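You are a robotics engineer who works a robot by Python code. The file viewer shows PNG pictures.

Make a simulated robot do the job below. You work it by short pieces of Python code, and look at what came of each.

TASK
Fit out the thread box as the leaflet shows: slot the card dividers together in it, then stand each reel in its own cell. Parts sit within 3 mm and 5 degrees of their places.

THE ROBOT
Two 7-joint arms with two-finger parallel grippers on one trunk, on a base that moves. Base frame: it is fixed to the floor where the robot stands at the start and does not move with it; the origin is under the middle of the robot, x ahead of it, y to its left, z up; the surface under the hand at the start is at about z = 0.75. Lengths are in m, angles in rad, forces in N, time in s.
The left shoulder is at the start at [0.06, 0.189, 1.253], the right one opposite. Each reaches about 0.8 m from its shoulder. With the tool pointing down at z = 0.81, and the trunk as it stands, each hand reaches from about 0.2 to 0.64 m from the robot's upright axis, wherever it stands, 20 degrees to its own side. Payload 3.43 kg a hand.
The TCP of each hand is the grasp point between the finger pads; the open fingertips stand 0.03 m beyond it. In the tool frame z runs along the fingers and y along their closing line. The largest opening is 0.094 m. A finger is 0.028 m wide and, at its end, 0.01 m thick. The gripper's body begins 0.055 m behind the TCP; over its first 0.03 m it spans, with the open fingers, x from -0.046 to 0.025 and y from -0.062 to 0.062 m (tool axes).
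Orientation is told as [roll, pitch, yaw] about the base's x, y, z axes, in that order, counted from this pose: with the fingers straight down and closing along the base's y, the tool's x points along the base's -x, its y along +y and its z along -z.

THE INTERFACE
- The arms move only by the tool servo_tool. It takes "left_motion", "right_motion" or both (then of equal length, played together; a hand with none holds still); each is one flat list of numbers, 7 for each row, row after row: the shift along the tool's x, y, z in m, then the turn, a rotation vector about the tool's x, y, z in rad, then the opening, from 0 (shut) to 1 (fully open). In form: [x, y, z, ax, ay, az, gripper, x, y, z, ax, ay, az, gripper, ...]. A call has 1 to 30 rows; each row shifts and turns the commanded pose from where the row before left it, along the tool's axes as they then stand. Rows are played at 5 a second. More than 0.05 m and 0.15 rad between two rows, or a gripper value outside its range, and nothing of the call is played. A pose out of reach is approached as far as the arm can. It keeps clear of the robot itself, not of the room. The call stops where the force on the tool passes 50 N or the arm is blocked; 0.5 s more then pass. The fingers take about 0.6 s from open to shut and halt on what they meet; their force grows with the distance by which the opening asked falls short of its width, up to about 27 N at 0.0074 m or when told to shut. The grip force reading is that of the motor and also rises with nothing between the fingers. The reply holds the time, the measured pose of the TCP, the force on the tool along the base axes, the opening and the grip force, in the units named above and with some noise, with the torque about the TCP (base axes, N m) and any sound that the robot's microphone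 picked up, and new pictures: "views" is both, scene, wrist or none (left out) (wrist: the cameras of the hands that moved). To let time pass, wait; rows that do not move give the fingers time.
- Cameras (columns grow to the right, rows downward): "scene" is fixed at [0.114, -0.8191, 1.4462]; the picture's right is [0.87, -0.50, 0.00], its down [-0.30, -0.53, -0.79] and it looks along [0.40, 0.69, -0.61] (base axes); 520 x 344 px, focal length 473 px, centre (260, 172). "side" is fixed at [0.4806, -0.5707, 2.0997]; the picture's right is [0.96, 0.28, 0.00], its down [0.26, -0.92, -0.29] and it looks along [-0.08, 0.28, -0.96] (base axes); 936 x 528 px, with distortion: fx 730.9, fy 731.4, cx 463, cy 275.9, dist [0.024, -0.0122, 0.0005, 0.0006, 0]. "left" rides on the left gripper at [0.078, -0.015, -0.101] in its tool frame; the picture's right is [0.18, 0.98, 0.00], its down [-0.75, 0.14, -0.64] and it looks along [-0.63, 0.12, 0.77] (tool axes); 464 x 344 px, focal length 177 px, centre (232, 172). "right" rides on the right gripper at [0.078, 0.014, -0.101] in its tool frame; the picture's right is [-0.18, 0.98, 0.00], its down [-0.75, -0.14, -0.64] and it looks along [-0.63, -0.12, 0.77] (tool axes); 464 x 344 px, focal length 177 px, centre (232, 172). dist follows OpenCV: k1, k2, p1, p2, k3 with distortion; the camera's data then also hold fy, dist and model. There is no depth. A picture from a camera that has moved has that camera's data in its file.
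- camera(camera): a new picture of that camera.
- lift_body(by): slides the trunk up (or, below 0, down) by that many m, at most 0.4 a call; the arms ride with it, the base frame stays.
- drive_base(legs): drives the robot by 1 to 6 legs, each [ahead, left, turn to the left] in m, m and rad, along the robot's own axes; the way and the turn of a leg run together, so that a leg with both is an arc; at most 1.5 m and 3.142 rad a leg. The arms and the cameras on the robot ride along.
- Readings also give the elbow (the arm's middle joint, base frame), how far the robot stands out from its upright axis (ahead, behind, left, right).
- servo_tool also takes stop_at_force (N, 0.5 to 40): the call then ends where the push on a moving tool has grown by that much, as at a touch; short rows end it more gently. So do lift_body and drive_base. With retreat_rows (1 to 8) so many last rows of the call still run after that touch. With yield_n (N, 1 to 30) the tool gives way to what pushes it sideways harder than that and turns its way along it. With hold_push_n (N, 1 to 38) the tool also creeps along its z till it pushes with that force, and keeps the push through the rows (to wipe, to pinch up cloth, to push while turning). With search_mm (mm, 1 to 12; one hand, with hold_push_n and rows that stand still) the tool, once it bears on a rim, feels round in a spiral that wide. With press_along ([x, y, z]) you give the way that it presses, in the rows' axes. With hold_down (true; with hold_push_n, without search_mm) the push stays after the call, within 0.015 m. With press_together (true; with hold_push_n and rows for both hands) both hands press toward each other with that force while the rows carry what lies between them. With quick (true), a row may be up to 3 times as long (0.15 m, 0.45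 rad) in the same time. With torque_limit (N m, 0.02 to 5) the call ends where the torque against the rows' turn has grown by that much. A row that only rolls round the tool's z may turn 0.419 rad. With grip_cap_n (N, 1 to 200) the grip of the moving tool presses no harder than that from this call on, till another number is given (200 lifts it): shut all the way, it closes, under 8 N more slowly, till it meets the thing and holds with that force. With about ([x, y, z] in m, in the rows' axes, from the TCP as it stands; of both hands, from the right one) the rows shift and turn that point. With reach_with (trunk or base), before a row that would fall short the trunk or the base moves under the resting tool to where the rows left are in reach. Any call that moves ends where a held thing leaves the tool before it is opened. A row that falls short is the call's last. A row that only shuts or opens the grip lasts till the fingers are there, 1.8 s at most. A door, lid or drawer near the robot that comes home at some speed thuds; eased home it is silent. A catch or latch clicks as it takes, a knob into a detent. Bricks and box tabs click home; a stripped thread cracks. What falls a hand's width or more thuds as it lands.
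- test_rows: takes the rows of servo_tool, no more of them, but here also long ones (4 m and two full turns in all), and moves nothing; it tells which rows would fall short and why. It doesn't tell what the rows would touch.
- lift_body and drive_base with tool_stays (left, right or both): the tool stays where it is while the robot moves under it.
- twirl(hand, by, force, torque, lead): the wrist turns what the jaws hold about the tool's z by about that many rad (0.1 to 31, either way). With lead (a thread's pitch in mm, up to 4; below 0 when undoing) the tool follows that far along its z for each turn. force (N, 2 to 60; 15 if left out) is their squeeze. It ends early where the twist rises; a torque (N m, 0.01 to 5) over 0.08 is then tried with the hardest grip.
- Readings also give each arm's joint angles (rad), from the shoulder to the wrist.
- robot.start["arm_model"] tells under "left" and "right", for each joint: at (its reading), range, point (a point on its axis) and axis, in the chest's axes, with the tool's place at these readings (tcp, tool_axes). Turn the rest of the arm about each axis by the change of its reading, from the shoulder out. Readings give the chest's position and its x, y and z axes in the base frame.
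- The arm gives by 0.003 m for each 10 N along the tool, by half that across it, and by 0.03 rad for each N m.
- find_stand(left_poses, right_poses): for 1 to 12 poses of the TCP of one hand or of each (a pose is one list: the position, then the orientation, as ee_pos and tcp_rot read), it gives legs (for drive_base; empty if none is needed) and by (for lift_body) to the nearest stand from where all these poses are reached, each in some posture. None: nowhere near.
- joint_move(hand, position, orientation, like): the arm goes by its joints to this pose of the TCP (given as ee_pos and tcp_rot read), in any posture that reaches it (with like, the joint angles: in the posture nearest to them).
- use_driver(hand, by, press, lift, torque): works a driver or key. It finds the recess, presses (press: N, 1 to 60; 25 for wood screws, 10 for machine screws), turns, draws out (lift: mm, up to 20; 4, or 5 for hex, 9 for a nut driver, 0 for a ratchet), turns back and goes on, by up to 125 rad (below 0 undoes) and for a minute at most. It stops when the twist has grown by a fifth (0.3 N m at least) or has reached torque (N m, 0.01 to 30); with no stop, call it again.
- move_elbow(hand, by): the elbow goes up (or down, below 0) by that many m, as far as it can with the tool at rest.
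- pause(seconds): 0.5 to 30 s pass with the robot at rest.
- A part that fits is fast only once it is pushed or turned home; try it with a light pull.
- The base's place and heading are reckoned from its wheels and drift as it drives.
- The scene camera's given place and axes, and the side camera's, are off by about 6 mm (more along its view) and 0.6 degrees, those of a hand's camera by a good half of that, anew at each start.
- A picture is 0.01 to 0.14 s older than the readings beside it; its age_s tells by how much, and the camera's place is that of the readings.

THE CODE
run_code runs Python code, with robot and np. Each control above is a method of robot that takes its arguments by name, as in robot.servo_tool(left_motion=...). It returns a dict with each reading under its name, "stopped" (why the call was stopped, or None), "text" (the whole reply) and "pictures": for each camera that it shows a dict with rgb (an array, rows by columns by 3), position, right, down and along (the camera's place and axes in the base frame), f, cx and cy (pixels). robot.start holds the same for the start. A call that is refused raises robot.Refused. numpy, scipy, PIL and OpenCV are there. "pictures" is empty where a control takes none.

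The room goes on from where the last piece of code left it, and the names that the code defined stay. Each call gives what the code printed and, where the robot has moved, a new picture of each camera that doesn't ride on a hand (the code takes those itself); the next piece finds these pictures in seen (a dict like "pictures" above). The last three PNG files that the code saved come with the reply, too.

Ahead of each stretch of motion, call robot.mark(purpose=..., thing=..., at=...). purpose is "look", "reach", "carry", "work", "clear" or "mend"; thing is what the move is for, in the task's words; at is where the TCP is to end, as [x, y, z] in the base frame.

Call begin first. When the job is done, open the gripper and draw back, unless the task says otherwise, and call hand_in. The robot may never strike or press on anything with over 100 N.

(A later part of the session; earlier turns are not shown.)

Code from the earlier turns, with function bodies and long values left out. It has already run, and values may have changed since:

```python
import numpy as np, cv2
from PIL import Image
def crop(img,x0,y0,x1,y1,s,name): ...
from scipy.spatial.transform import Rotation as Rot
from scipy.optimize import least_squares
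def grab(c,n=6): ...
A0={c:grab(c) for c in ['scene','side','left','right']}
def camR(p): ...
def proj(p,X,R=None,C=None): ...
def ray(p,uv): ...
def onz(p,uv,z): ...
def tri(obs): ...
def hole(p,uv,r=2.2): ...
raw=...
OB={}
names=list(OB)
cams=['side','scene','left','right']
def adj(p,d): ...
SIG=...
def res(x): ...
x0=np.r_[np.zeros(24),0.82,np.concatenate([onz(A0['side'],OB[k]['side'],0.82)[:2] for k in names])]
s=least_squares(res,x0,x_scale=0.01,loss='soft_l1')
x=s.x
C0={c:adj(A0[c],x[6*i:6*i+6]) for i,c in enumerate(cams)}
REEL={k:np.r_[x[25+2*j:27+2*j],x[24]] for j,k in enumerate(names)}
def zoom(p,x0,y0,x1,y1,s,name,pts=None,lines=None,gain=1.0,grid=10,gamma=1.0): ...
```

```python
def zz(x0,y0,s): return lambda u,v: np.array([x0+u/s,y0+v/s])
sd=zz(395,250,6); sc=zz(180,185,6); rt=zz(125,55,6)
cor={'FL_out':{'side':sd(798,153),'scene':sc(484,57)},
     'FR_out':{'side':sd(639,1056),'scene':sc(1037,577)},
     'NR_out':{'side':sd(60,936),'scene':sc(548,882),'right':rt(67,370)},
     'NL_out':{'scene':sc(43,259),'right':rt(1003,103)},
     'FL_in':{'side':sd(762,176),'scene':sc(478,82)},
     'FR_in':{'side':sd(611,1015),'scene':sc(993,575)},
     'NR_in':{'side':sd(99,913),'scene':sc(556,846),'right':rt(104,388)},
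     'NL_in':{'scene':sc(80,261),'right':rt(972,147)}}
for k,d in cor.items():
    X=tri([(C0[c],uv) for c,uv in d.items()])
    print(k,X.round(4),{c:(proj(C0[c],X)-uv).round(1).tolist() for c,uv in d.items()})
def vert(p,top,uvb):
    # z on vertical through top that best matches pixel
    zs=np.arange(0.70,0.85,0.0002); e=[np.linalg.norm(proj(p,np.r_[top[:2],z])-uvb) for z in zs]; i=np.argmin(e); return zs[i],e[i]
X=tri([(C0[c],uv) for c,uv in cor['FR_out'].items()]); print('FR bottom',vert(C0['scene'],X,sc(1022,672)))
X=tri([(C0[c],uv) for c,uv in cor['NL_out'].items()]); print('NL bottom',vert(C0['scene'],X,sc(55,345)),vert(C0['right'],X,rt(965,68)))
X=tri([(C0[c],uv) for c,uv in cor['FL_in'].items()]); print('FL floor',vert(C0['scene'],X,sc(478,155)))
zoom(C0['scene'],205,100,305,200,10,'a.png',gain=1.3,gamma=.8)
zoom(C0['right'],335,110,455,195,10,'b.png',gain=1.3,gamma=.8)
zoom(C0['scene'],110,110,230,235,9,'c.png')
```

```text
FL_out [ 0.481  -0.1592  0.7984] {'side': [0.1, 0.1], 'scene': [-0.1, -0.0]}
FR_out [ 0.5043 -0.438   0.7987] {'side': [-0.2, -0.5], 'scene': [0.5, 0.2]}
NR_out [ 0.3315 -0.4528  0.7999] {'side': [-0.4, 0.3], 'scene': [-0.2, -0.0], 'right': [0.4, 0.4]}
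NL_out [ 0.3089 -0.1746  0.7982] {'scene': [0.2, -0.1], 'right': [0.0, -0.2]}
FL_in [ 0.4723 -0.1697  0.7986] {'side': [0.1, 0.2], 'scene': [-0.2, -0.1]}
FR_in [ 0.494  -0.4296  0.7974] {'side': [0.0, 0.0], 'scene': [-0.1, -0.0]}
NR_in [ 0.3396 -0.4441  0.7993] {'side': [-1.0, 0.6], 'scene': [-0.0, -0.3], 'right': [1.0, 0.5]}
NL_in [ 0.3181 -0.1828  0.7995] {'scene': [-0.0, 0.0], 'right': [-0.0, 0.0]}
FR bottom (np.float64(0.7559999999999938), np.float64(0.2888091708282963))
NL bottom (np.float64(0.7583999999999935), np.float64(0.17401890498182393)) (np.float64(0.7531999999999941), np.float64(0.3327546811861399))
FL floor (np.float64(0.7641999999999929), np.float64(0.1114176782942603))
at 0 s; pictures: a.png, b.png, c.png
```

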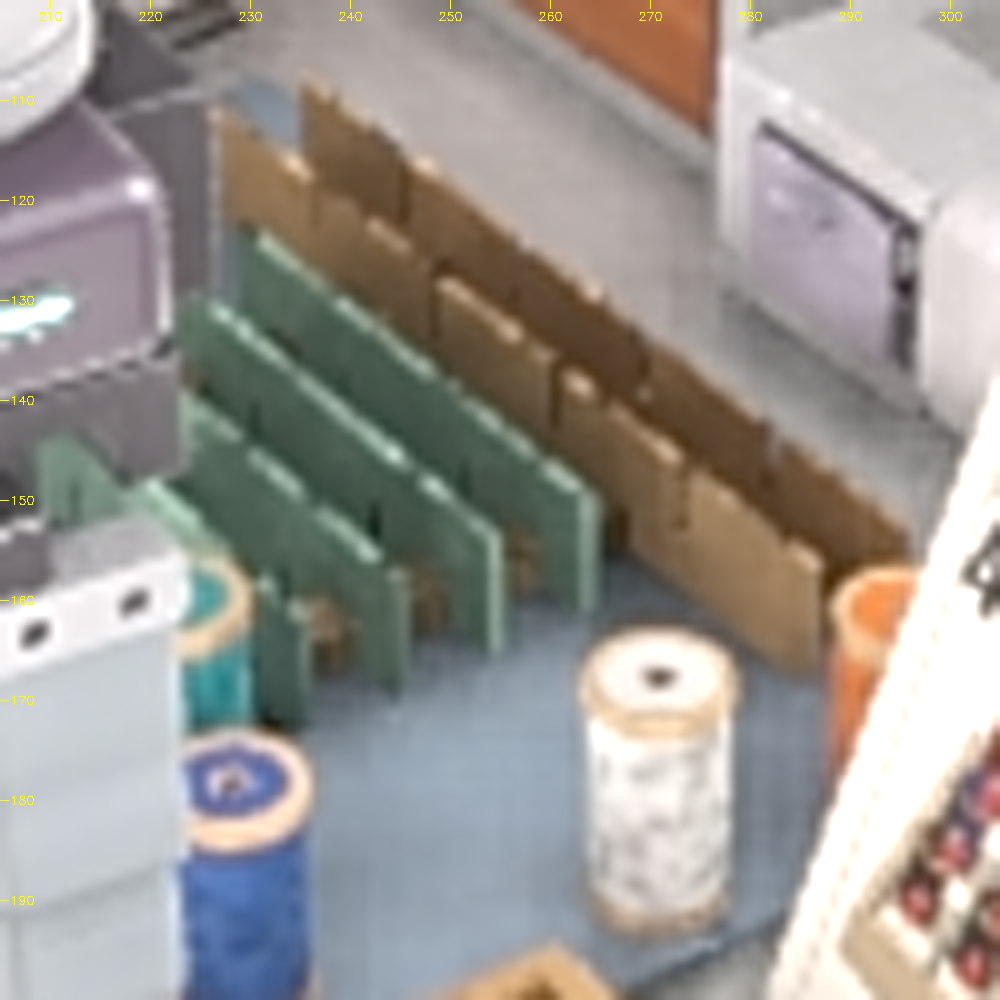

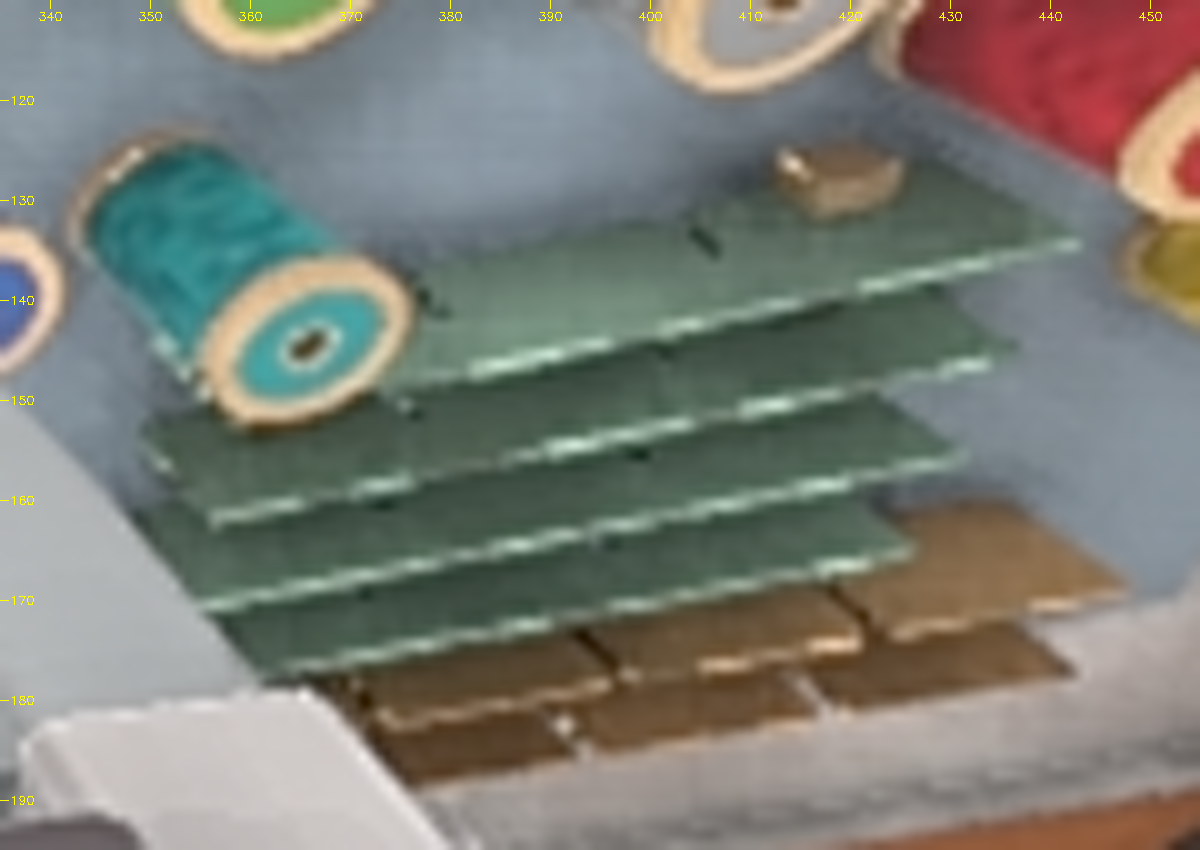

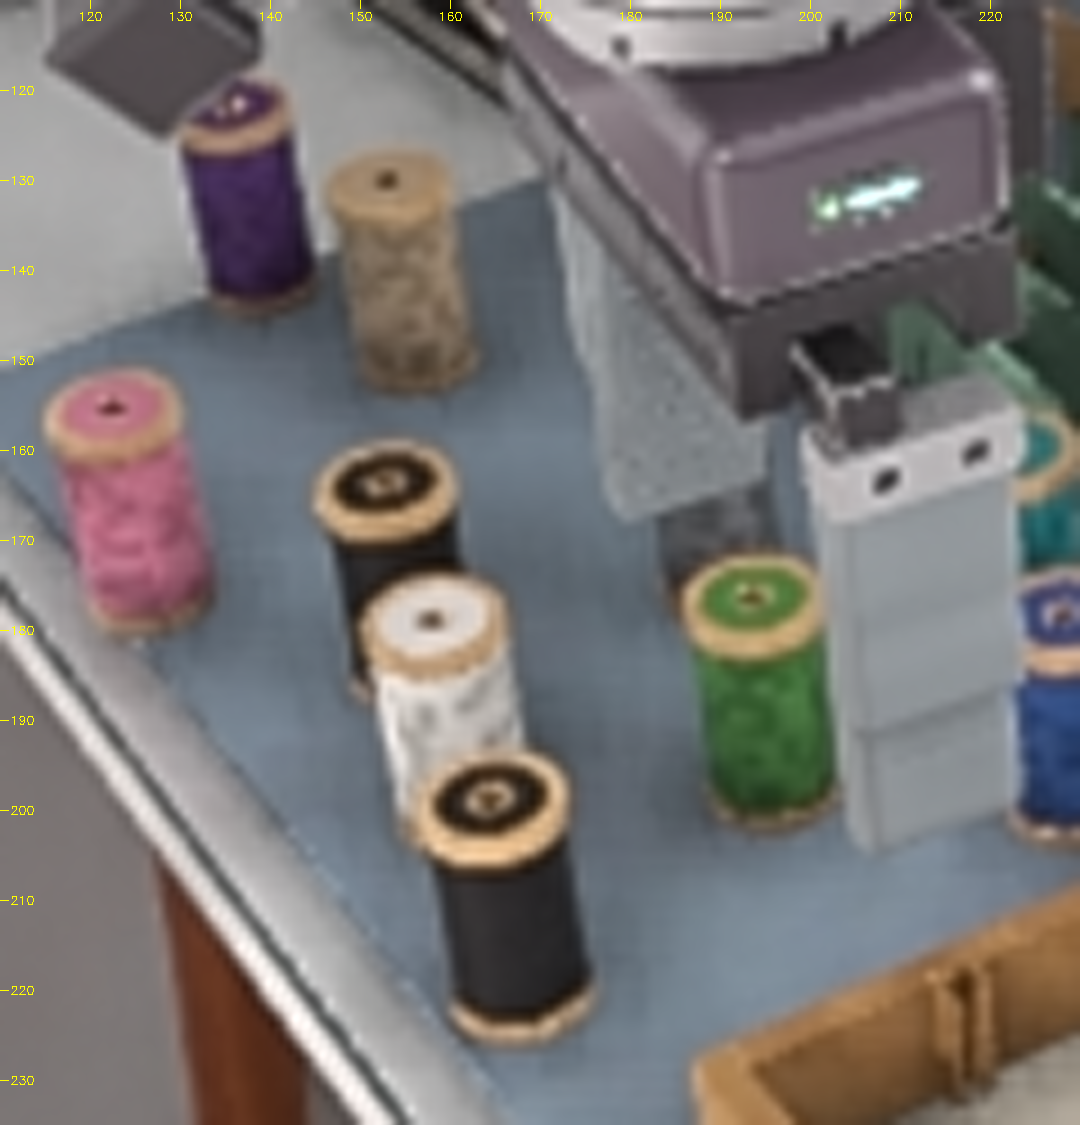

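```python
sd=zz(530,120,7); sc=zz(205,100,10); rt=zz(335,110,10); lf=zz(160,80,8)
dv={'L1_R':{'side':sd(497,912),'scene':sc(815,547),'left':lf(114,540)},
    'L1_L':{'side':sd(610,60),'left':lf(924,603),'right':rt(1130,595)},
    'L2_L':{'side':sd(707,70),'scene':sc(308,84),'right':rt(1078,672)},
    'S1_L':{'side':sd(208,162),'left':lf(836,264),'right':rt(1082,243)},
    'S2_L':{'side':sd(304,176),'left':lf(818,356),'right':rt(1020,350)},
    'S3_L':{'side':sd(397,200),'left':lf(798,440),'right':rt(968,457)},
    'S4_L':{'side':sd(495,203),'left':lf(780,518),'right':rt(916,550)},
    'S1_R':{'side':sd(128,675),'left':lf(272,208),'scene':sc(300,600)},
    'S2_R':{'side':sd(224,690),'left':lf(277,308),'scene':sc(400,568),'right':rt(210,522)},
    'S3_R':{'side':sd(324,703),'left':lf(274,397),'scene':sc(495,533)},
    'S4_R':{'side':sd(422,712),'left':lf(277,482),'scene':sc(588,492)},
    'L1_s3':{'side':sd(543,560),'scene':sc(556,368),'left':lf(447,567),'right':rt(620,680)},
    'L1_s2':{'side':sd(567,385),'scene':sc(436,275),'left':lf(612,577),'right':rt(872,640)},
    'L1_s4':{'side':sd(522,738),'scene':sc(686,462),'left':lf(275,553)},
    }
DV={}
for k,d in dv.items():
    X=tri([(C0[c],uv) for c,uv in d.items()]); DV[k]=X
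    print(k,X.round(4),{c:(proj(C0[c],X)-uv).round(1).tolist() for c,uv in d.items()})
print(vert(C0['scene'],DV['L1_R'],sc(815,682)),vert(C0['scene'],DV['S4_R'],sc(588,612)),vert(C0['scene'],DV['S3_R'],sc(495,657)))
print('slot',vert(C0['scene'],DV['L1_s4'],sc(684,530)),vert(C0['scene'],DV['L1_s3'],sc(555,430)))
print('L2 R', onz(C0['side'],sd(600,925),DV['L1_R'][2]))
def circ(c,r,n=24): 
    t=np.linspace(0,2*np.pi,n+1); Pn=np.c_[c[0]+r*np.cos(t),c[1]+r*np.sin(t),0*t+c[2]]
    return [(Pn[i],Pn[i+1]) for i in range(n)]
L=[]
for k,X in REEL.items():
    L+=circ(X,0.0165)+circ(np.r_[X[:2],0.76],0.0165)
zoom(C0['scene'],110,110,300,235,6,'a.png',lines=L)
zoom(C0['right'],300,20,464,170,7,'b.png',lines=L)
zoom(C0['side'],425,65,610,285,5,'c.png',lines=L)
```

```text
L1_R [ 0.6    -0.0721  0.8013] {'side': [0.2, -1.2], 'scene': [-0.1, 1.0], 'left': [-0.6, 0.5]}
L1_L [0.5755 0.1844 0.7974] {'side': [0.6, 0.1], 'left': [-0.5, -0.2], 'right': [1.1, -0.4]}
L2_L [0.6024 0.1881 0.7961] {'side': [0.3, 0.7], 'scene': [-0.1, 0.1], 'right': [0.8, -0.1]}
S1_L [0.4737 0.1228 0.7969] {'side': [0.5, 0.1], 'left': [-0.4, -0.1], 'right': [0.9, -0.5]}
S2_L [0.5007 0.1266 0.7951] {'side': [0.5, 0.3], 'left': [-0.2, -0.2], 'right': [0.8, -0.3]}
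S3_L [0.5272 0.1275 0.7963] {'side': [0.5, -0.6], 'left': [-0.6, -0.2], 'right': [0.2, -0.3]}
S4_L [0.5541 0.1312 0.7964] {'side': [0.3, 0.7], 'left': [-0.0, -0.1], 'right': [1.0, -0.1]}
S1_R [ 0.4878 -0.0306  0.8004] {'side': [0.2, -2.2], 'left': [-1.1, 0.5], 'scene': [0.2, 1.3]}
S2_R [ 0.5152 -0.0283  0.7983] {'side': [0.6, -1.4], 'left': [-1.2, 0.0], 'scene': [0.3, 1.1], 'right': [0.9, -0.2]}
S3_R [ 0.5416 -0.0259  0.7993] {'side': [0.2, -1.0], 'left': [-0.4, -0.0], 'scene': [0.2, 0.5]}
S4_R [ 0.5682 -0.0229  0.8007] {'side': [0.3, -0.4], 'left': [-0.2, -0.2], 'scene': [0.1, 0.1]}
L1_s3 [0.5829 0.0383 0.8045] {'side': [-1.9, -6.2], 'scene': [-4.0, -2.8], 'left': [2.7, -0.8], 'right': [-16.3, 4.0]}
L1_s2 [0.5771 0.0885 0.806 ] {'side': [-2.4, -5.4], 'scene': [-3.8, -2.7], 'left': [2.4, -0.4], 'right': [-16.8, 3.8]}
L1_s4 [ 0.5956 -0.0222  0.7989] {'side': [0.0, -0.5], 'scene': [0.1, 0.3], 'left': [-0.2, 0.1]}
(np.float64(0.7647999999999928), np.float64(0.5260698586491299)) (np.float64(0.7657999999999927), np.float64(0.09491337445082879)) (np.float64(0.7643999999999929), np.float64(0.41267474978623386))
slot (np.float64(0.7797999999999912), np.float64(0.1647816346711639)) (np.float64(0.7775999999999914), np.float64(3.806425512038025))
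L2 R [ 0.62737749 -0.0706668   0.8013345 ]
at 0 s; pictures: a.png, b.png, c.png
```

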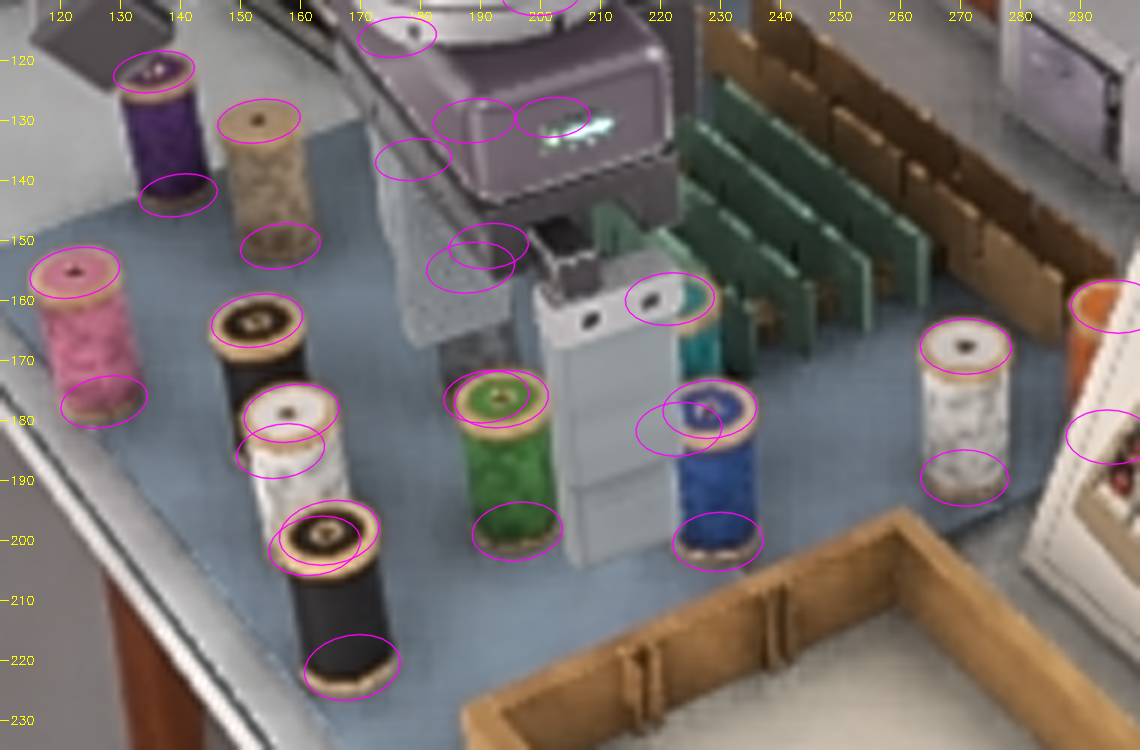

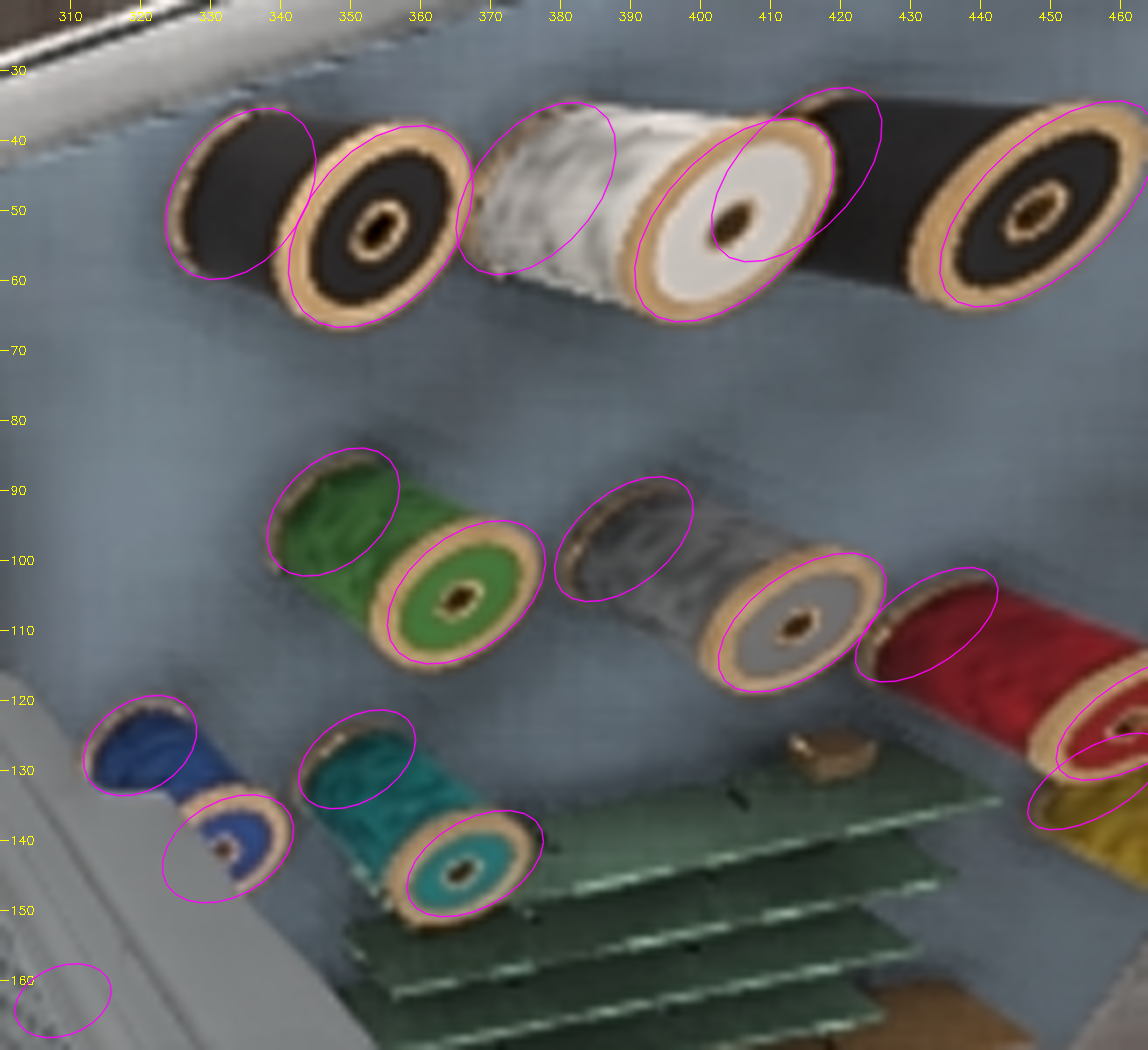

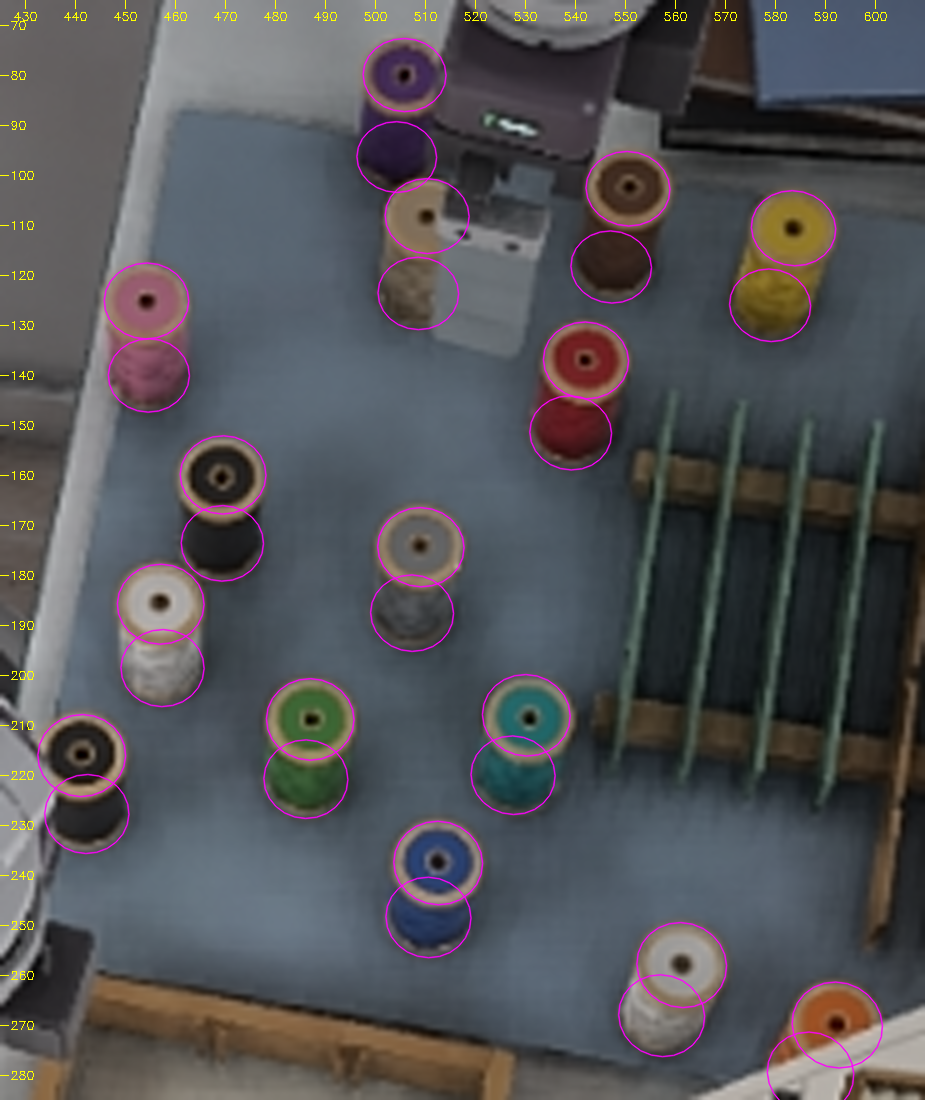

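```python
def T2(a,b):
    X=tri([(C0['side'],a),(C0['scene'],b)]); return X.round(4),(proj(C0['side'],X)-a).round(1),(proj(C0['scene'],X)-b).round(1)
print('leaf TL',T2(np.array([642.8,254]),np.array([330.8,73])))
print('leaf BL',T2(np.array([549,290]),np.array([280.8,203.5])))
print('leaf BR',T2(np.array([516,518]),np.array([439,343])))
print('table edge',[onz(C0['side'],uv,0.755).round(3) for uv in [(459,60),(430,205),(400,345),(365,515),(490,12)]])
print('leg foot',onz(C0['scene'],(143,290),0).round(3))
print('wall floor',onz(C0['side'],(420,152),0).round(3),onz(C0['scene'],(60,310),0).round(3),onz(C0['scene'],(170,265),0).round(3))
for z in (0.2,0.3): print('base',z,[onz(C0['side'],uv,z).round(3).tolist() for uv in [(262,265),(275,292),(400,322),(430,195)]],[onz(C0['scene'],uv,z).round(3).tolist() for uv in [(120,307),(150,335),(20,335)]])
zoom(C0['side'],130,0,470,360,3,'a.png',gain=1.5,gamma=.7,grid=20)
zoom(C0['side'],560,0,800,420,2.5,'b.png',gain=1.2,grid=20)
zoom(C0['scene'],200,0,480,200,4,'c.png',grid=20)
```

```text
leaf TL (array([ 0.6421, -0.1526,  1.0334]), array([0.3, 0.5]), array([-0.5, -0.1]))
leaf BL (array([ 0.5277, -0.1637,  0.7562]), array([0.4, 0.6]), array([-0.6, -0.2]))
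leaf BR (array([ 0.5712, -0.5799,  0.7549]), array([0.1, 0.4]), array([-0.4, -0.2]))
table edge [array([0.221, 0.276, 0.755]), array([ 0.257, -0.057,  0.755]), array([ 0.284, -0.343,  0.755]), array([ 0.316, -0.647,  0.755]), array([0.253, 0.408, 0.755])]
leg foot [0.282 0.397 0.   ]
wall floor [0.051 0.397 0.   ] [-0.009  0.462  0.   ] [0.416 0.462 0.   ]
base 0.2 [[-0.225, -0.139, 0.2], [-0.164, -0.201, 0.2], [0.186, -0.188, 0.2], [0.157, 0.185, 0.2]] [[0.174, 0.201, 0.2], [0.222, 0.058, 0.2], [-0.114, 0.253, 0.2]]
base 0.3 [[-0.188, -0.162, 0.3], [-0.13, -0.221, 0.3], [0.201, -0.208, 0.3], [0.174, 0.145, 0.3]] [[0.169, 0.119, 0.3], [0.213, -0.012, 0.3], [-0.096, 0.167, 0.3]]
at 0 s; pictures: a.png, b.png, c.png
```

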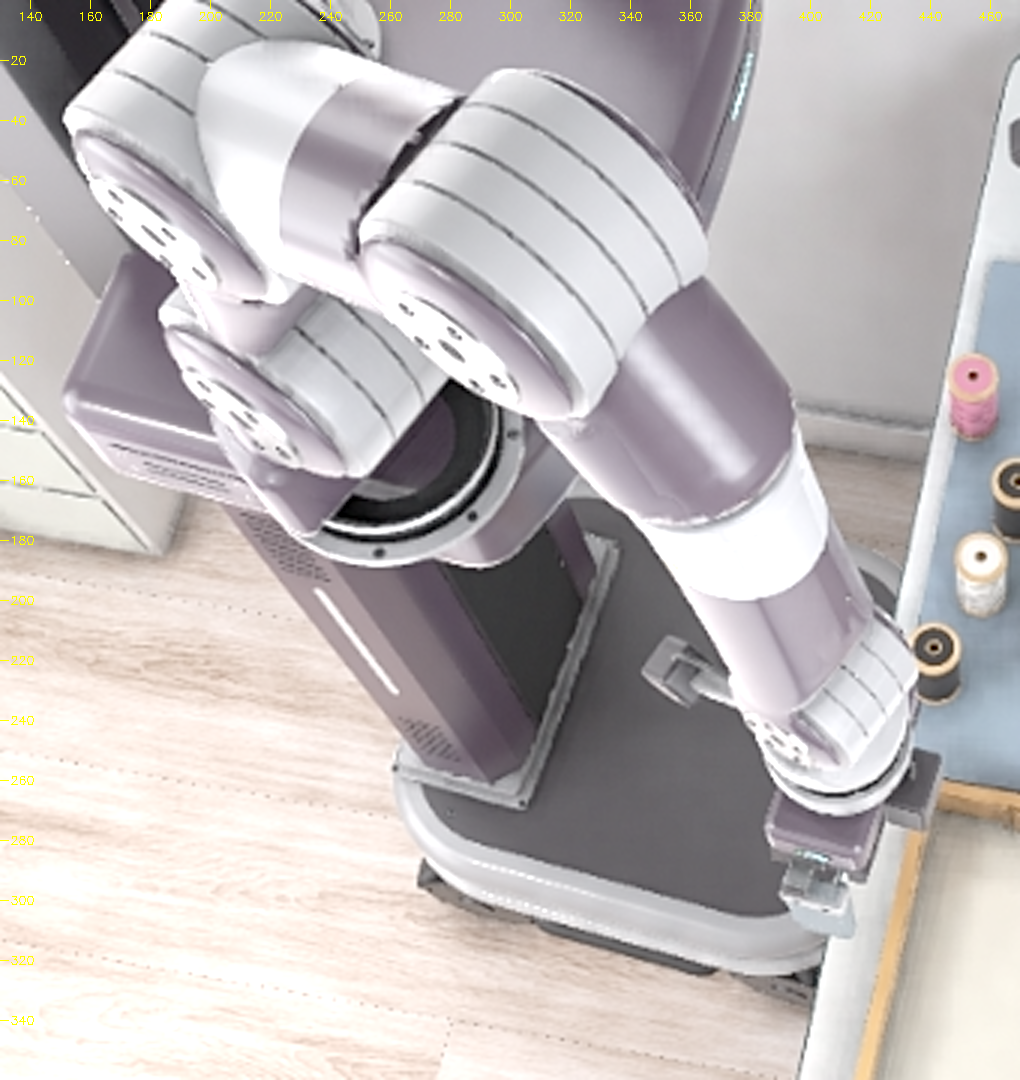

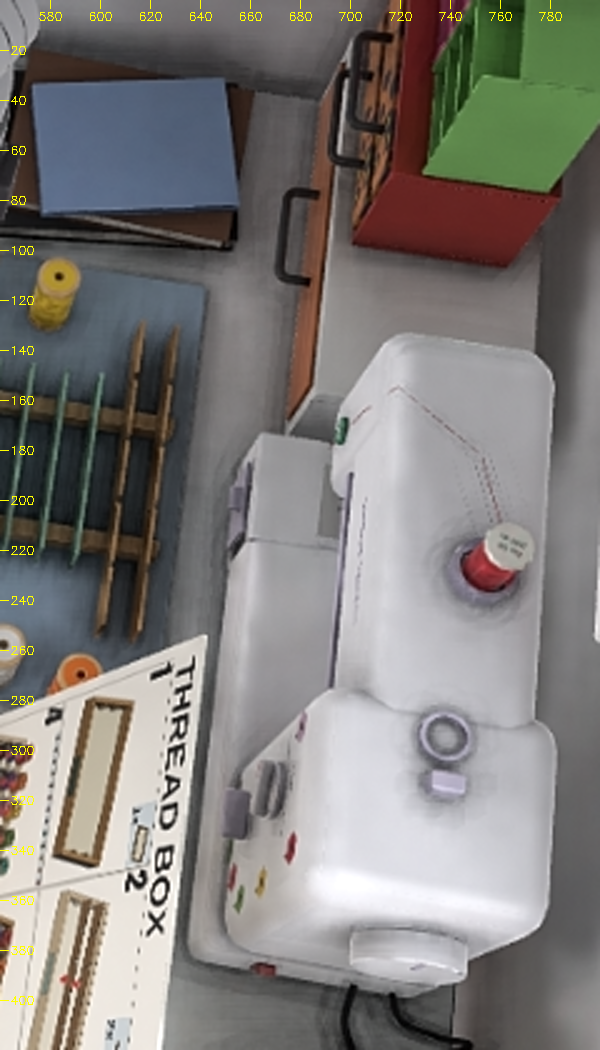

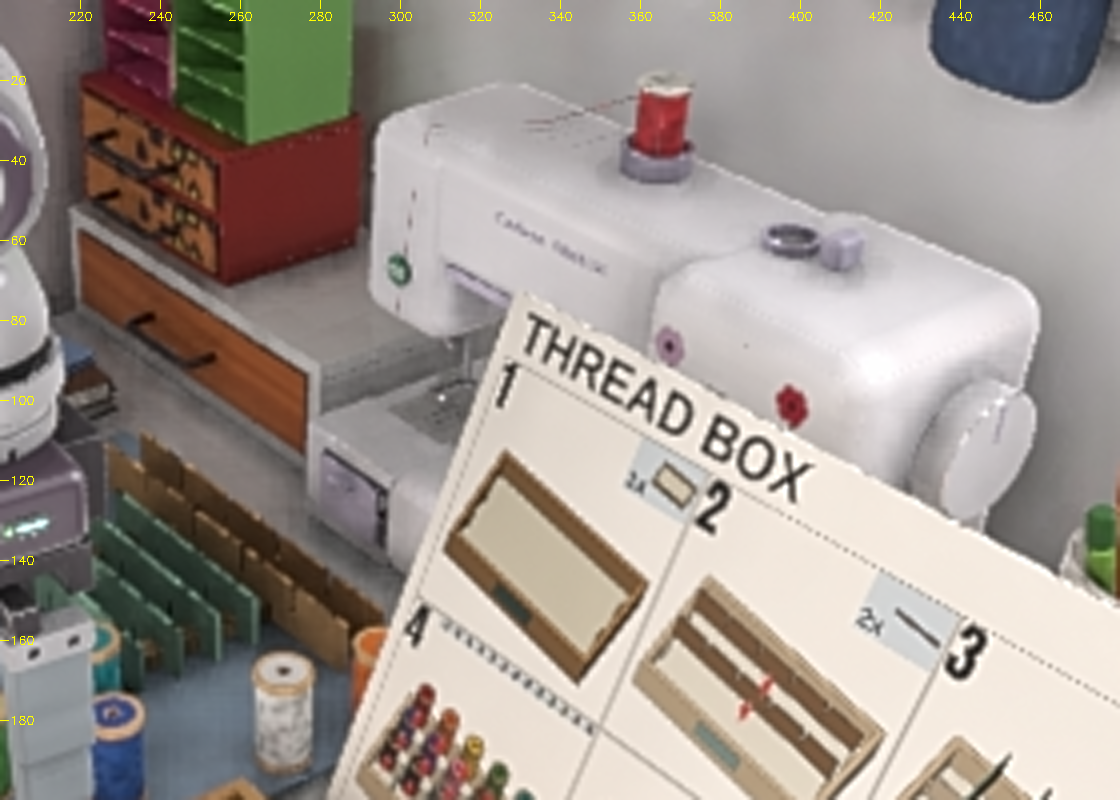

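```python
print('machine button',T2(np.array([696.5,172]),np.array([299.7,67.5])))
R0=np.diag([-1.,1.,-1.])
def Rrpy(rpy): return Rot.from_euler('xyz',rpy).as_matrix()@R0
def rpyR(R): return Rot.from_matrix(R@R0.T).as_euler('xyz')
def Rz(a): return Rot.from_rotvec([0,0,a]).as_matrix()
def Ryaw(a,lean=0.): return Rz(a)@R0@Rot.from_rotvec([0,lean,0]).as_matrix()
def rows_from(p,R,poses):
    out=[]
    for (q,Q,g) in poses:
        out+=list(R.T@(np.array(q)-p))+list(Rot.from_matrix(R.T@Q).as_rotvec())+[float(g)]
        p,R=np.array(q),Q
    return [float(v) for v in out]
pR=np.array(robot.start['right_ee_pos']);RR=Rrpy(robot.start['right_tcp_rot'])
d2r=np.radians
tg={'L2':([0.615,0.058,0.81],-85),'L2up':([0.615,0.058,0.91],-85),'purple':([0.337,0.215,0.83],0),'yellow':([0.501,0.19,0.83],0),'pink':([0.266,0.091,0.83],0),'black2':([0.295,-0.098,0.83],0),'black2up':([0.295,-0.098,0.92],0),'white1':([0.307,-0.031,0.83],0),'orange':([0.592,-0.124,0.83],-85),'cellNR':([0.362,-0.416,0.83],5),'cellFR':([0.468,-0.407,0.83],5),'boxL':([0.38,-0.308,0.81],-85)}
for th,t in [(25,(0,0)),(30,(-0.02,0.0))]:
    print('==',th,t)
    for k,(X,yw) in tg.items():
        Xr=Rz(-d2r(th))@(np.array(X)-np.r_[t,0])
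        r=robot.test_rows(right_motion=rows_from(pR,RR,[(Xr+[0,0,.08],Ryaw(d2r(yw-th)),.5),(Xr,Ryaw(d2r(yw-th)),.5)]))
        print(k,Xr.round(3),r['text'][:300].replace('\n',' | '))
```

```text
machine button (array([0.7132, 0.0548, 0.9434]), array([0.1, 0.1]), array([-0.1, -0. ]))
== 25 (0, 0)
L2 [ 0.582 -0.207  0.81 ] every row is in reach
L2up [ 0.582 -0.207  0.91 ] every row is in reach
purple [0.396 0.052 0.83 ] right hand would fall short: row 1, 2 (row 1: the arm would meet the other arm; short by 0.114 m and 0.14 rad; the last pose is in reach with the trunk moved by 0.15 m; with reach_with the robot looks for a place from which the rows are in reach)
yellow [ 0.534 -0.04   0.83 ] every row is in reach
pink [ 0.28 -0.03  0.83] every row is in reach
black2 [ 0.226 -0.213  0.83 ] every row is in reach
black2up [ 0.226 -0.213  0.92 ] right hand would fall short: row 1, 2 (row 1: the arm would meet the robot's body; short by 0.042 m and 0.175 rad; another posture of the arm reaches the last pose; with reach_with the robot looks for a place from which the rows are in reach)
white1 [ 0.265 -0.158  0.83 ] every row is in reach
orange [ 0.484 -0.363  0.83 ] every row is in reach
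cellNR [ 0.152 -0.53   0.83 ] every row is in reach
cellFR [ 0.252 -0.567  0.83 ] every row is in reach
boxL [ 0.214 -0.44   0.81 ] every row is in reach
== 30 (-0.02, 0.0)
L2 [ 0.579 -0.267  0.81 ] every row is in reach
L2up [ 0.579 -0.267  0.91 ] every row is in reach
purple [0.417 0.008 0.83 ] right hand would fall short: row 1, 2 (row 1: the arm would meet the other arm; short by 0.08 m and 0.122 rad; the last pose is in reach with the trunk moved by 0.15 m; with reach_with the robot looks for a place from which the rows are in reach)
yellow [ 0.546 -0.096  0.83 ] every row is in reach
pink [ 0.293 -0.064  0.83 ] every row is in reach
black2 [ 0.224 -0.242  0.83 ] every row is in reach
black2up [ 0.224 -0.242  0.92 ] right hand would fall short: row 1, 2 (row 1: the arm would meet the robot's body; short by 0.036 m and 0.209 rad; another posture of the arm reaches the last pose; with reach_with the robot looks for a place from which the rows are in reach)
white1 [ 0.268 -0.19   0.83 ] every row is in reach
orange [ 0.468 -0.413  0.83 ] every row is in reach
cellNR [ 0.123 -0.551  0.83 ] every row is in reach
cellFR [ 0.219 -0.596  0.83 ] every row is in reach
boxL [ 0.192 -0.467  0.81 ] every row is in reach
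at 0 s; pictures: scene, side
```

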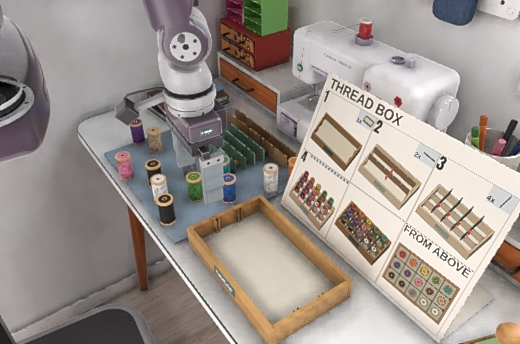

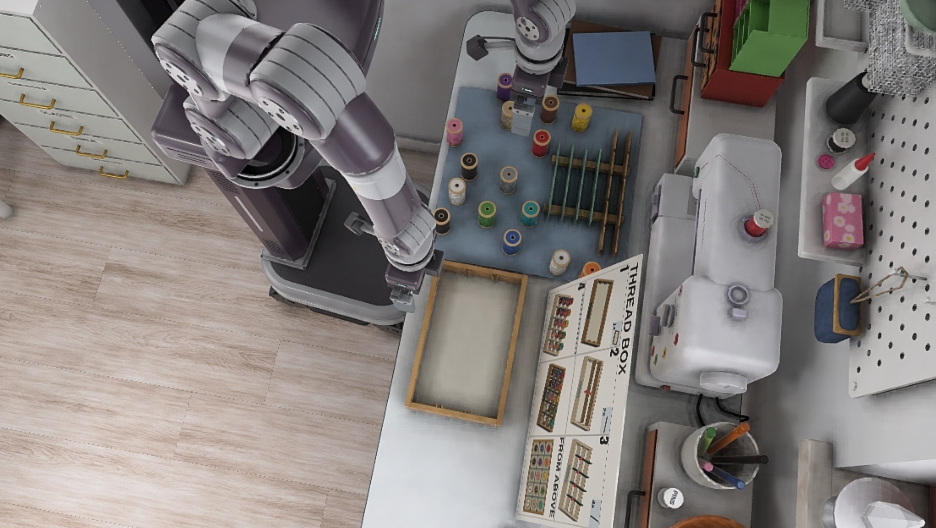

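```python
print(r.keys())
for i in range(3):
    q=robot.camera(camera='right')['pictures']['right']; print(q['position'],q['along'],q['age_s'])
print('wall floor',[onz(C0['side'],uv,0).round(3) for uv in [(396.7,146.7),(440,154)]])
zoom(C0['scene'],0,200,200,344,4,'a.png',gain=1.4,gamma=.8,grid=20)
pL=np.array(robot.start['left_ee_pos']);RL=Rrpy(robot.start['left_tcp_rot'])
th=0.45
for park,pyaw in [([0.19,0.30,1.10],26),([0.17,0.30,1.08],26),([0.18,0.31,1.12],10)]:
    Xl=Rz(-th)@np.array(park); Xr=Rz(-th)@np.array([0.337,0.215,0.83])
    for yw in (0,-85):
        r=robot.test_rows(left_motion=rows_from(pL,RL,[(Xl,Ryaw(d2r(pyaw)-th),1),(Xl,Ryaw(d2r(pyaw)-th),1),(Xl,Ryaw(d2r(pyaw)-th),1)]),right_motion=rows_from(pR,RR,[(pR,RR,.5),(Xr+[0,0,.1],Ryaw(d2r(yw)-th),.5),(Xr,Ryaw(d2r(yw)-th),.5)]))
        print(park,yw,Xl.round(3),r['text'][:300])
```

```text
dict_keys(['stopped', 'text', 'every row is in reach', 'pictures'])
[ 0.2345 -0.2567  1.1096] [ 0.631  -0.1179 -0.7668] 0.117
[ 0.2345 -0.2567  1.1096] [ 0.631  -0.1179 -0.7668] 0.117
[ 0.2345 -0.2567  1.1096] [ 0.631  -0.1179 -0.7668] 0.117
wall floor [array([-0.026,  0.394,  0.   ]), array([0.114, 0.408, 0.   ])]
[0.19, 0.3, 1.1] 0 [0.302 0.187 1.1  ] every row is in reach
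[0.19, 0.3, 1.1] -85 [0.302 0.187 1.1  ] every row is in reach
[0.17, 0.3, 1.08] 0 [0.284 0.196 1.08 ] every row is in reach
[0.17, 0.3, 1.08] -85 [0.284 0.196 1.08 ] every row is in reach
[0.18, 0.31, 1.12] 0 [0.297 0.201 1.12 ] every row is in reach
[0.18, 0.31, 1.12] -85 [0.297 0.201 1.12 ] every row is in reach
at 0 s; pictures: scene, side, a.png
```

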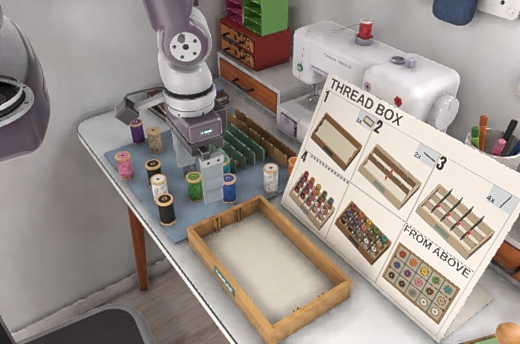

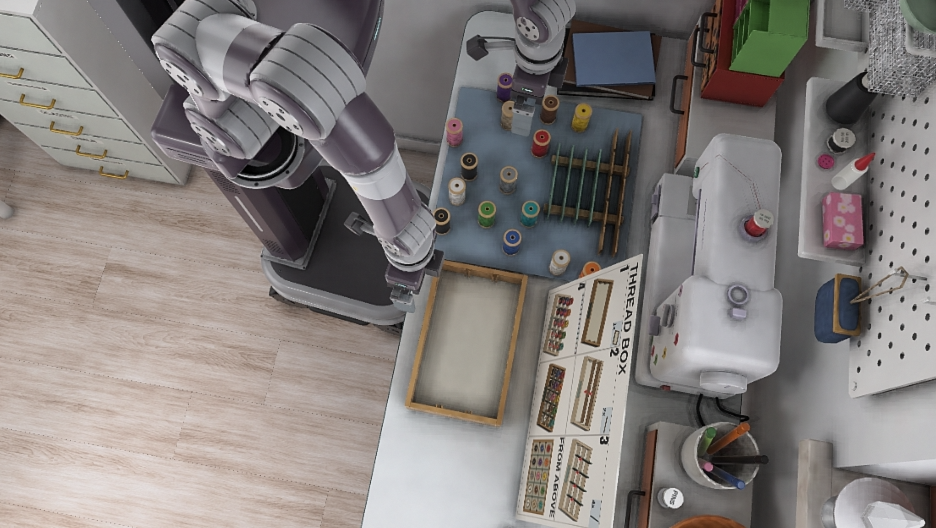

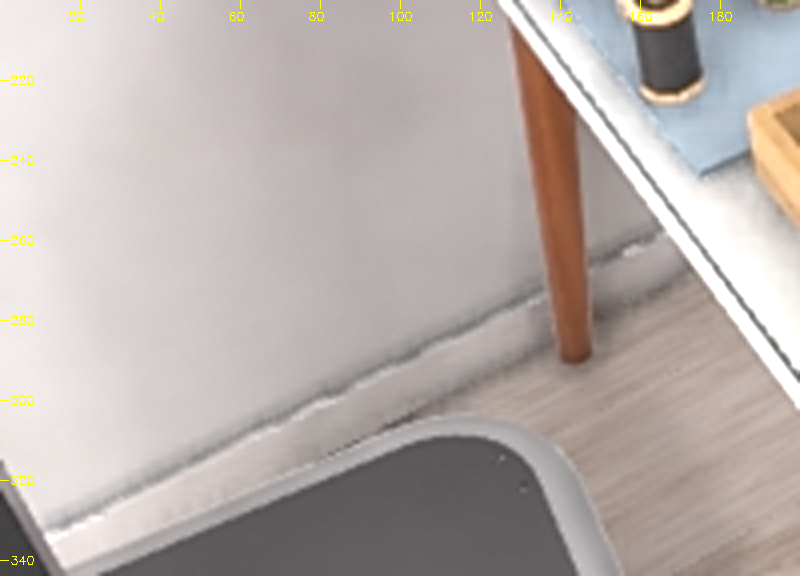

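```python
LOG=[]
def show(r,keys=('clock','stopped','right_ee_pos','right_tcp_rot','right_contact_force','right_wrist_torque','right_finger_gap','right_gripper_force','right_joint angles','chest position','robot x, y, heading')):
    for k in keys:
        if k in r: print(' ',k,r[k])
robot.mark(purpose='reach',thing='long card divider',at=[0.588,0.056,0.812])
r=robot.drive_base(legs=[[0,0,0.45]]); LOG.append(r)
print(r['text'])
def grab(c,n=4,r=None):
    ims=[]
    for i in range(n):
        p=robot.camera(camera=c)['pictures'][c]; ims.append(p['rgb'].astype(np.float32))
    p=dict(p); p['f32']=np.mean(ims,0); p['rgb']=np.clip(p['f32']+.5,0,255).astype(np.uint8); p['name']=c; p['r']=r
    return p
V1=grab('right',r=r); V1L=grab('left',r=r)
print(V1['position'],V1['along'])
zoom(V1,0,0,464,344,2.5,'a.png',grid=20,pts=list(REEL.values()))
```

```text
clock: 1.9
left_ee_pos: [0.3537, 0.2152, 1.0824]
left_tcp_rot: [0.002, 0.003, 0.452]
left_contact_force: [0.3, -0.6, 0.8]
left_wrist_torque: [0.0, 0.01, 0.02]
left_finger_gap: 0.0941
left_gripper_force: 0.0
left_joint angles: [-0.403, 0.422, 0.33, 1.784, 0.0, 0.607, 0.403]
left_elbow: [0.1701, 0.2043, 1.489]
right_ee_pos: [0.3998, -0.1092, 1.0083]
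right_tcp_rot: [0.001, 0.002, 0.454]
right_contact_force: [-0.2, 0.6, 0.2]
right_wrist_torque: [0.02, -0.02, -0.01]
right_finger_gap: 0.094
right_gripper_force: 0.1
right_joint angles: [0.318, 0.143, 0.822, 1.963, 0.002, 0.215, -0.319]
right_elbow: [0.3084, -0.121, 1.4722]
trunk travel left (down, up): [-0.825, 0.165]
robot x, y, heading: [0.001, -0.0047, 0.455]
stands out: [0.465, 0.261, 0.274, 0.335]
chest position: [0.0013, -0.0004, 1.2528]
chest axes: [[0.8992, 0.4376, -0.0012], [-0.4376, 0.8992, 0.001], [0.0015, -0.0003, 1.0]]
[ 0.3246 -0.1292  1.1099] [ 0.6176  0.1702 -0.7678]
at 2 s; pictures: scene, side, a.png
```

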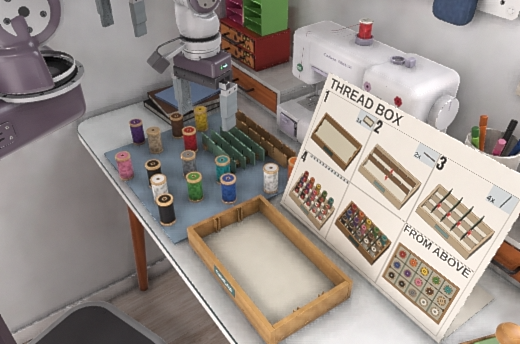

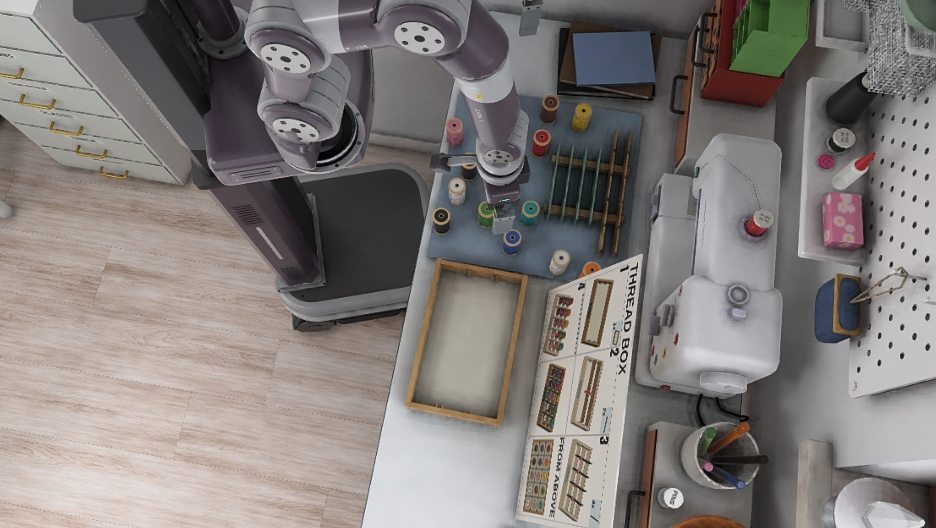

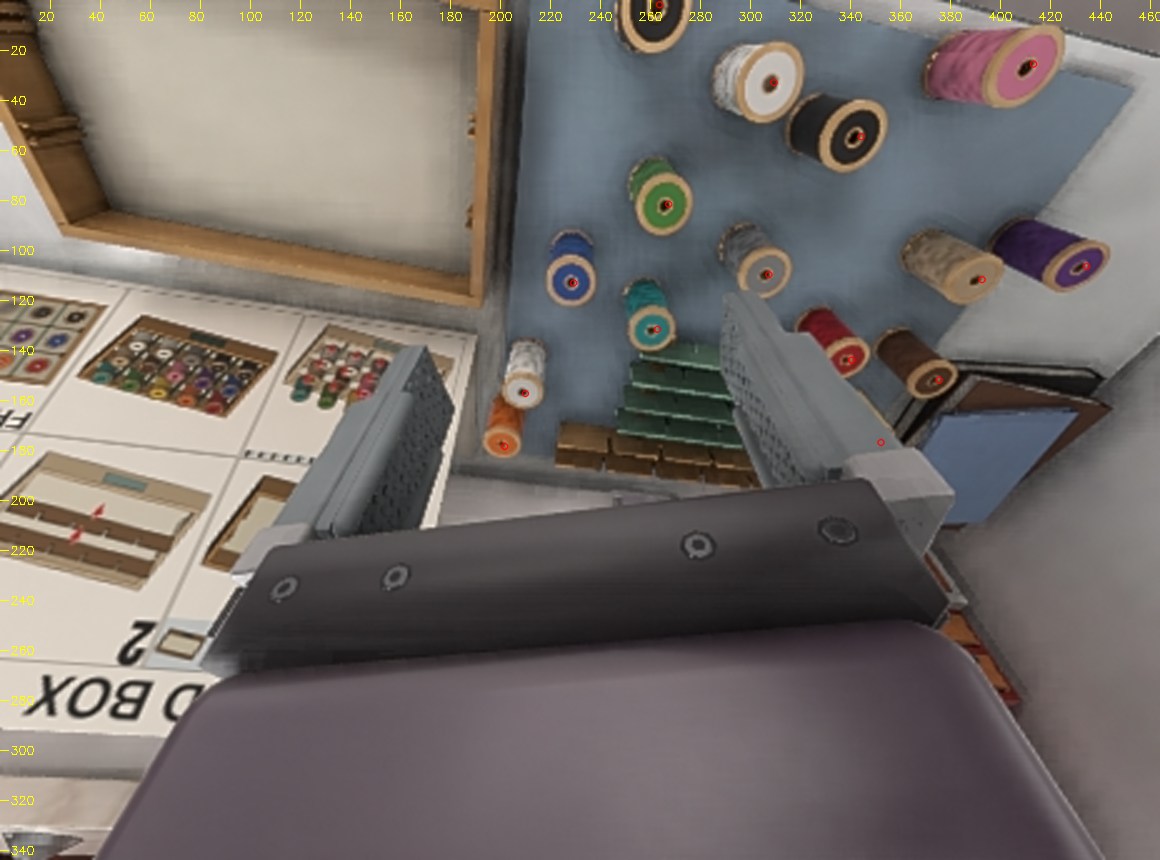

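```python
def mount(p,r,h='right'):
    R=Rrpy(r[h+'_tcp_rot']); t=np.array(r[h+'_ee_pos'])
    return R.T@(p['position']-t), R.T@camR(p)
for p,rr,h in [(A0['right'],robot.start,'right'),(V1,LOG[0],'right'),(A0['left'],robot.start,'left'),(V1L,LOG[0],'left')]:
    t,Rm=mount(p,rr,h); print(h,t.round(4),Rm.T.round(4).tolist())
AM=robot.start['arm_model']
def fk(q,r,h='right'):
    m=AM[h]; T=np.array(m['tcp']); Rt=np.array(m['tool_axes']).T
    for i in range(6,-1,-1):
        ax=np.array(m['axis'][i]);ax/=np.linalg.norm(ax); Ri=Rot.from_rotvec(ax*(q[i]-m['at'][i])).as_matrix(); pt=np.array(m['point'][i])
        T=pt+Ri@(T-pt); Rt=Ri@Rt
    Rc=np.array(r['chest axes']).T
    return np.array(r['chest position'])+Rc@T, Rc@Rt
for rr in (robot.start,LOG[0]):
    for h in('left','right'):
        T,Rt=fk(rr[h+'_joint angles'],rr,h); print(h,T.round(4),rpyR(Rt).round(4),rr[h+'_ee_pos'],rr[h+'_tcp_rot'])
zoom(V1,120,110,210,220,9,'a.png',gain=1.3)
zoom(V1,270,100,390,230,8,'b.png',gain=1.3)
```

```text
right [ 0.0766  0.0153 -0.1002] [[-0.1848, 0.9828, 0.0011], [-0.7542, -0.1411, -0.6413], [-0.6301, -0.1193, 0.7673]]
right [ 0.0766  0.0151 -0.1014] [[-0.1856, 0.9826, -0.0007], [-0.7531, -0.1427, -0.6423], [-0.6312, -0.1187, 0.7665]]
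left [ 0.0781 -0.0133 -0.1021] [[0.187, 0.9824, -0.0014], [-0.7528, 0.1424, -0.6427], [-0.6312, 0.1212, 0.7661]]
left [ 0.0776 -0.0155 -0.1002] [[0.1848, 0.9828, 0.0003], [-0.7522, 0.1416, -0.6436], [-0.6325, 0.1188, 0.7654]]
left [0.4104 0.0401 1.0825] [-0.0002 -0.0007  0.002 ] [0.4114, 0.0372, 1.0819] [0.0, 0.001, -0.001]
right [ 0.3105 -0.2713  1.0102] [-0.0002 -0.0007 -0.0001] [0.3112, -0.2718, 1.0095] [0.001, -0.001, 0.001]
left [0.3513 0.2148 1.0827] [0.0008 0.001  0.4529] [0.3537, 0.2152, 1.0824] [0.002, 0.003, 0.452]
right [ 0.3975 -0.1082  1.0102] [0.0011 0.001  0.4519] [0.3998, -0.1092, 1.0083] [0.001, 0.002, 0.454]
at 2 s; pictures: a.png, b.png
```

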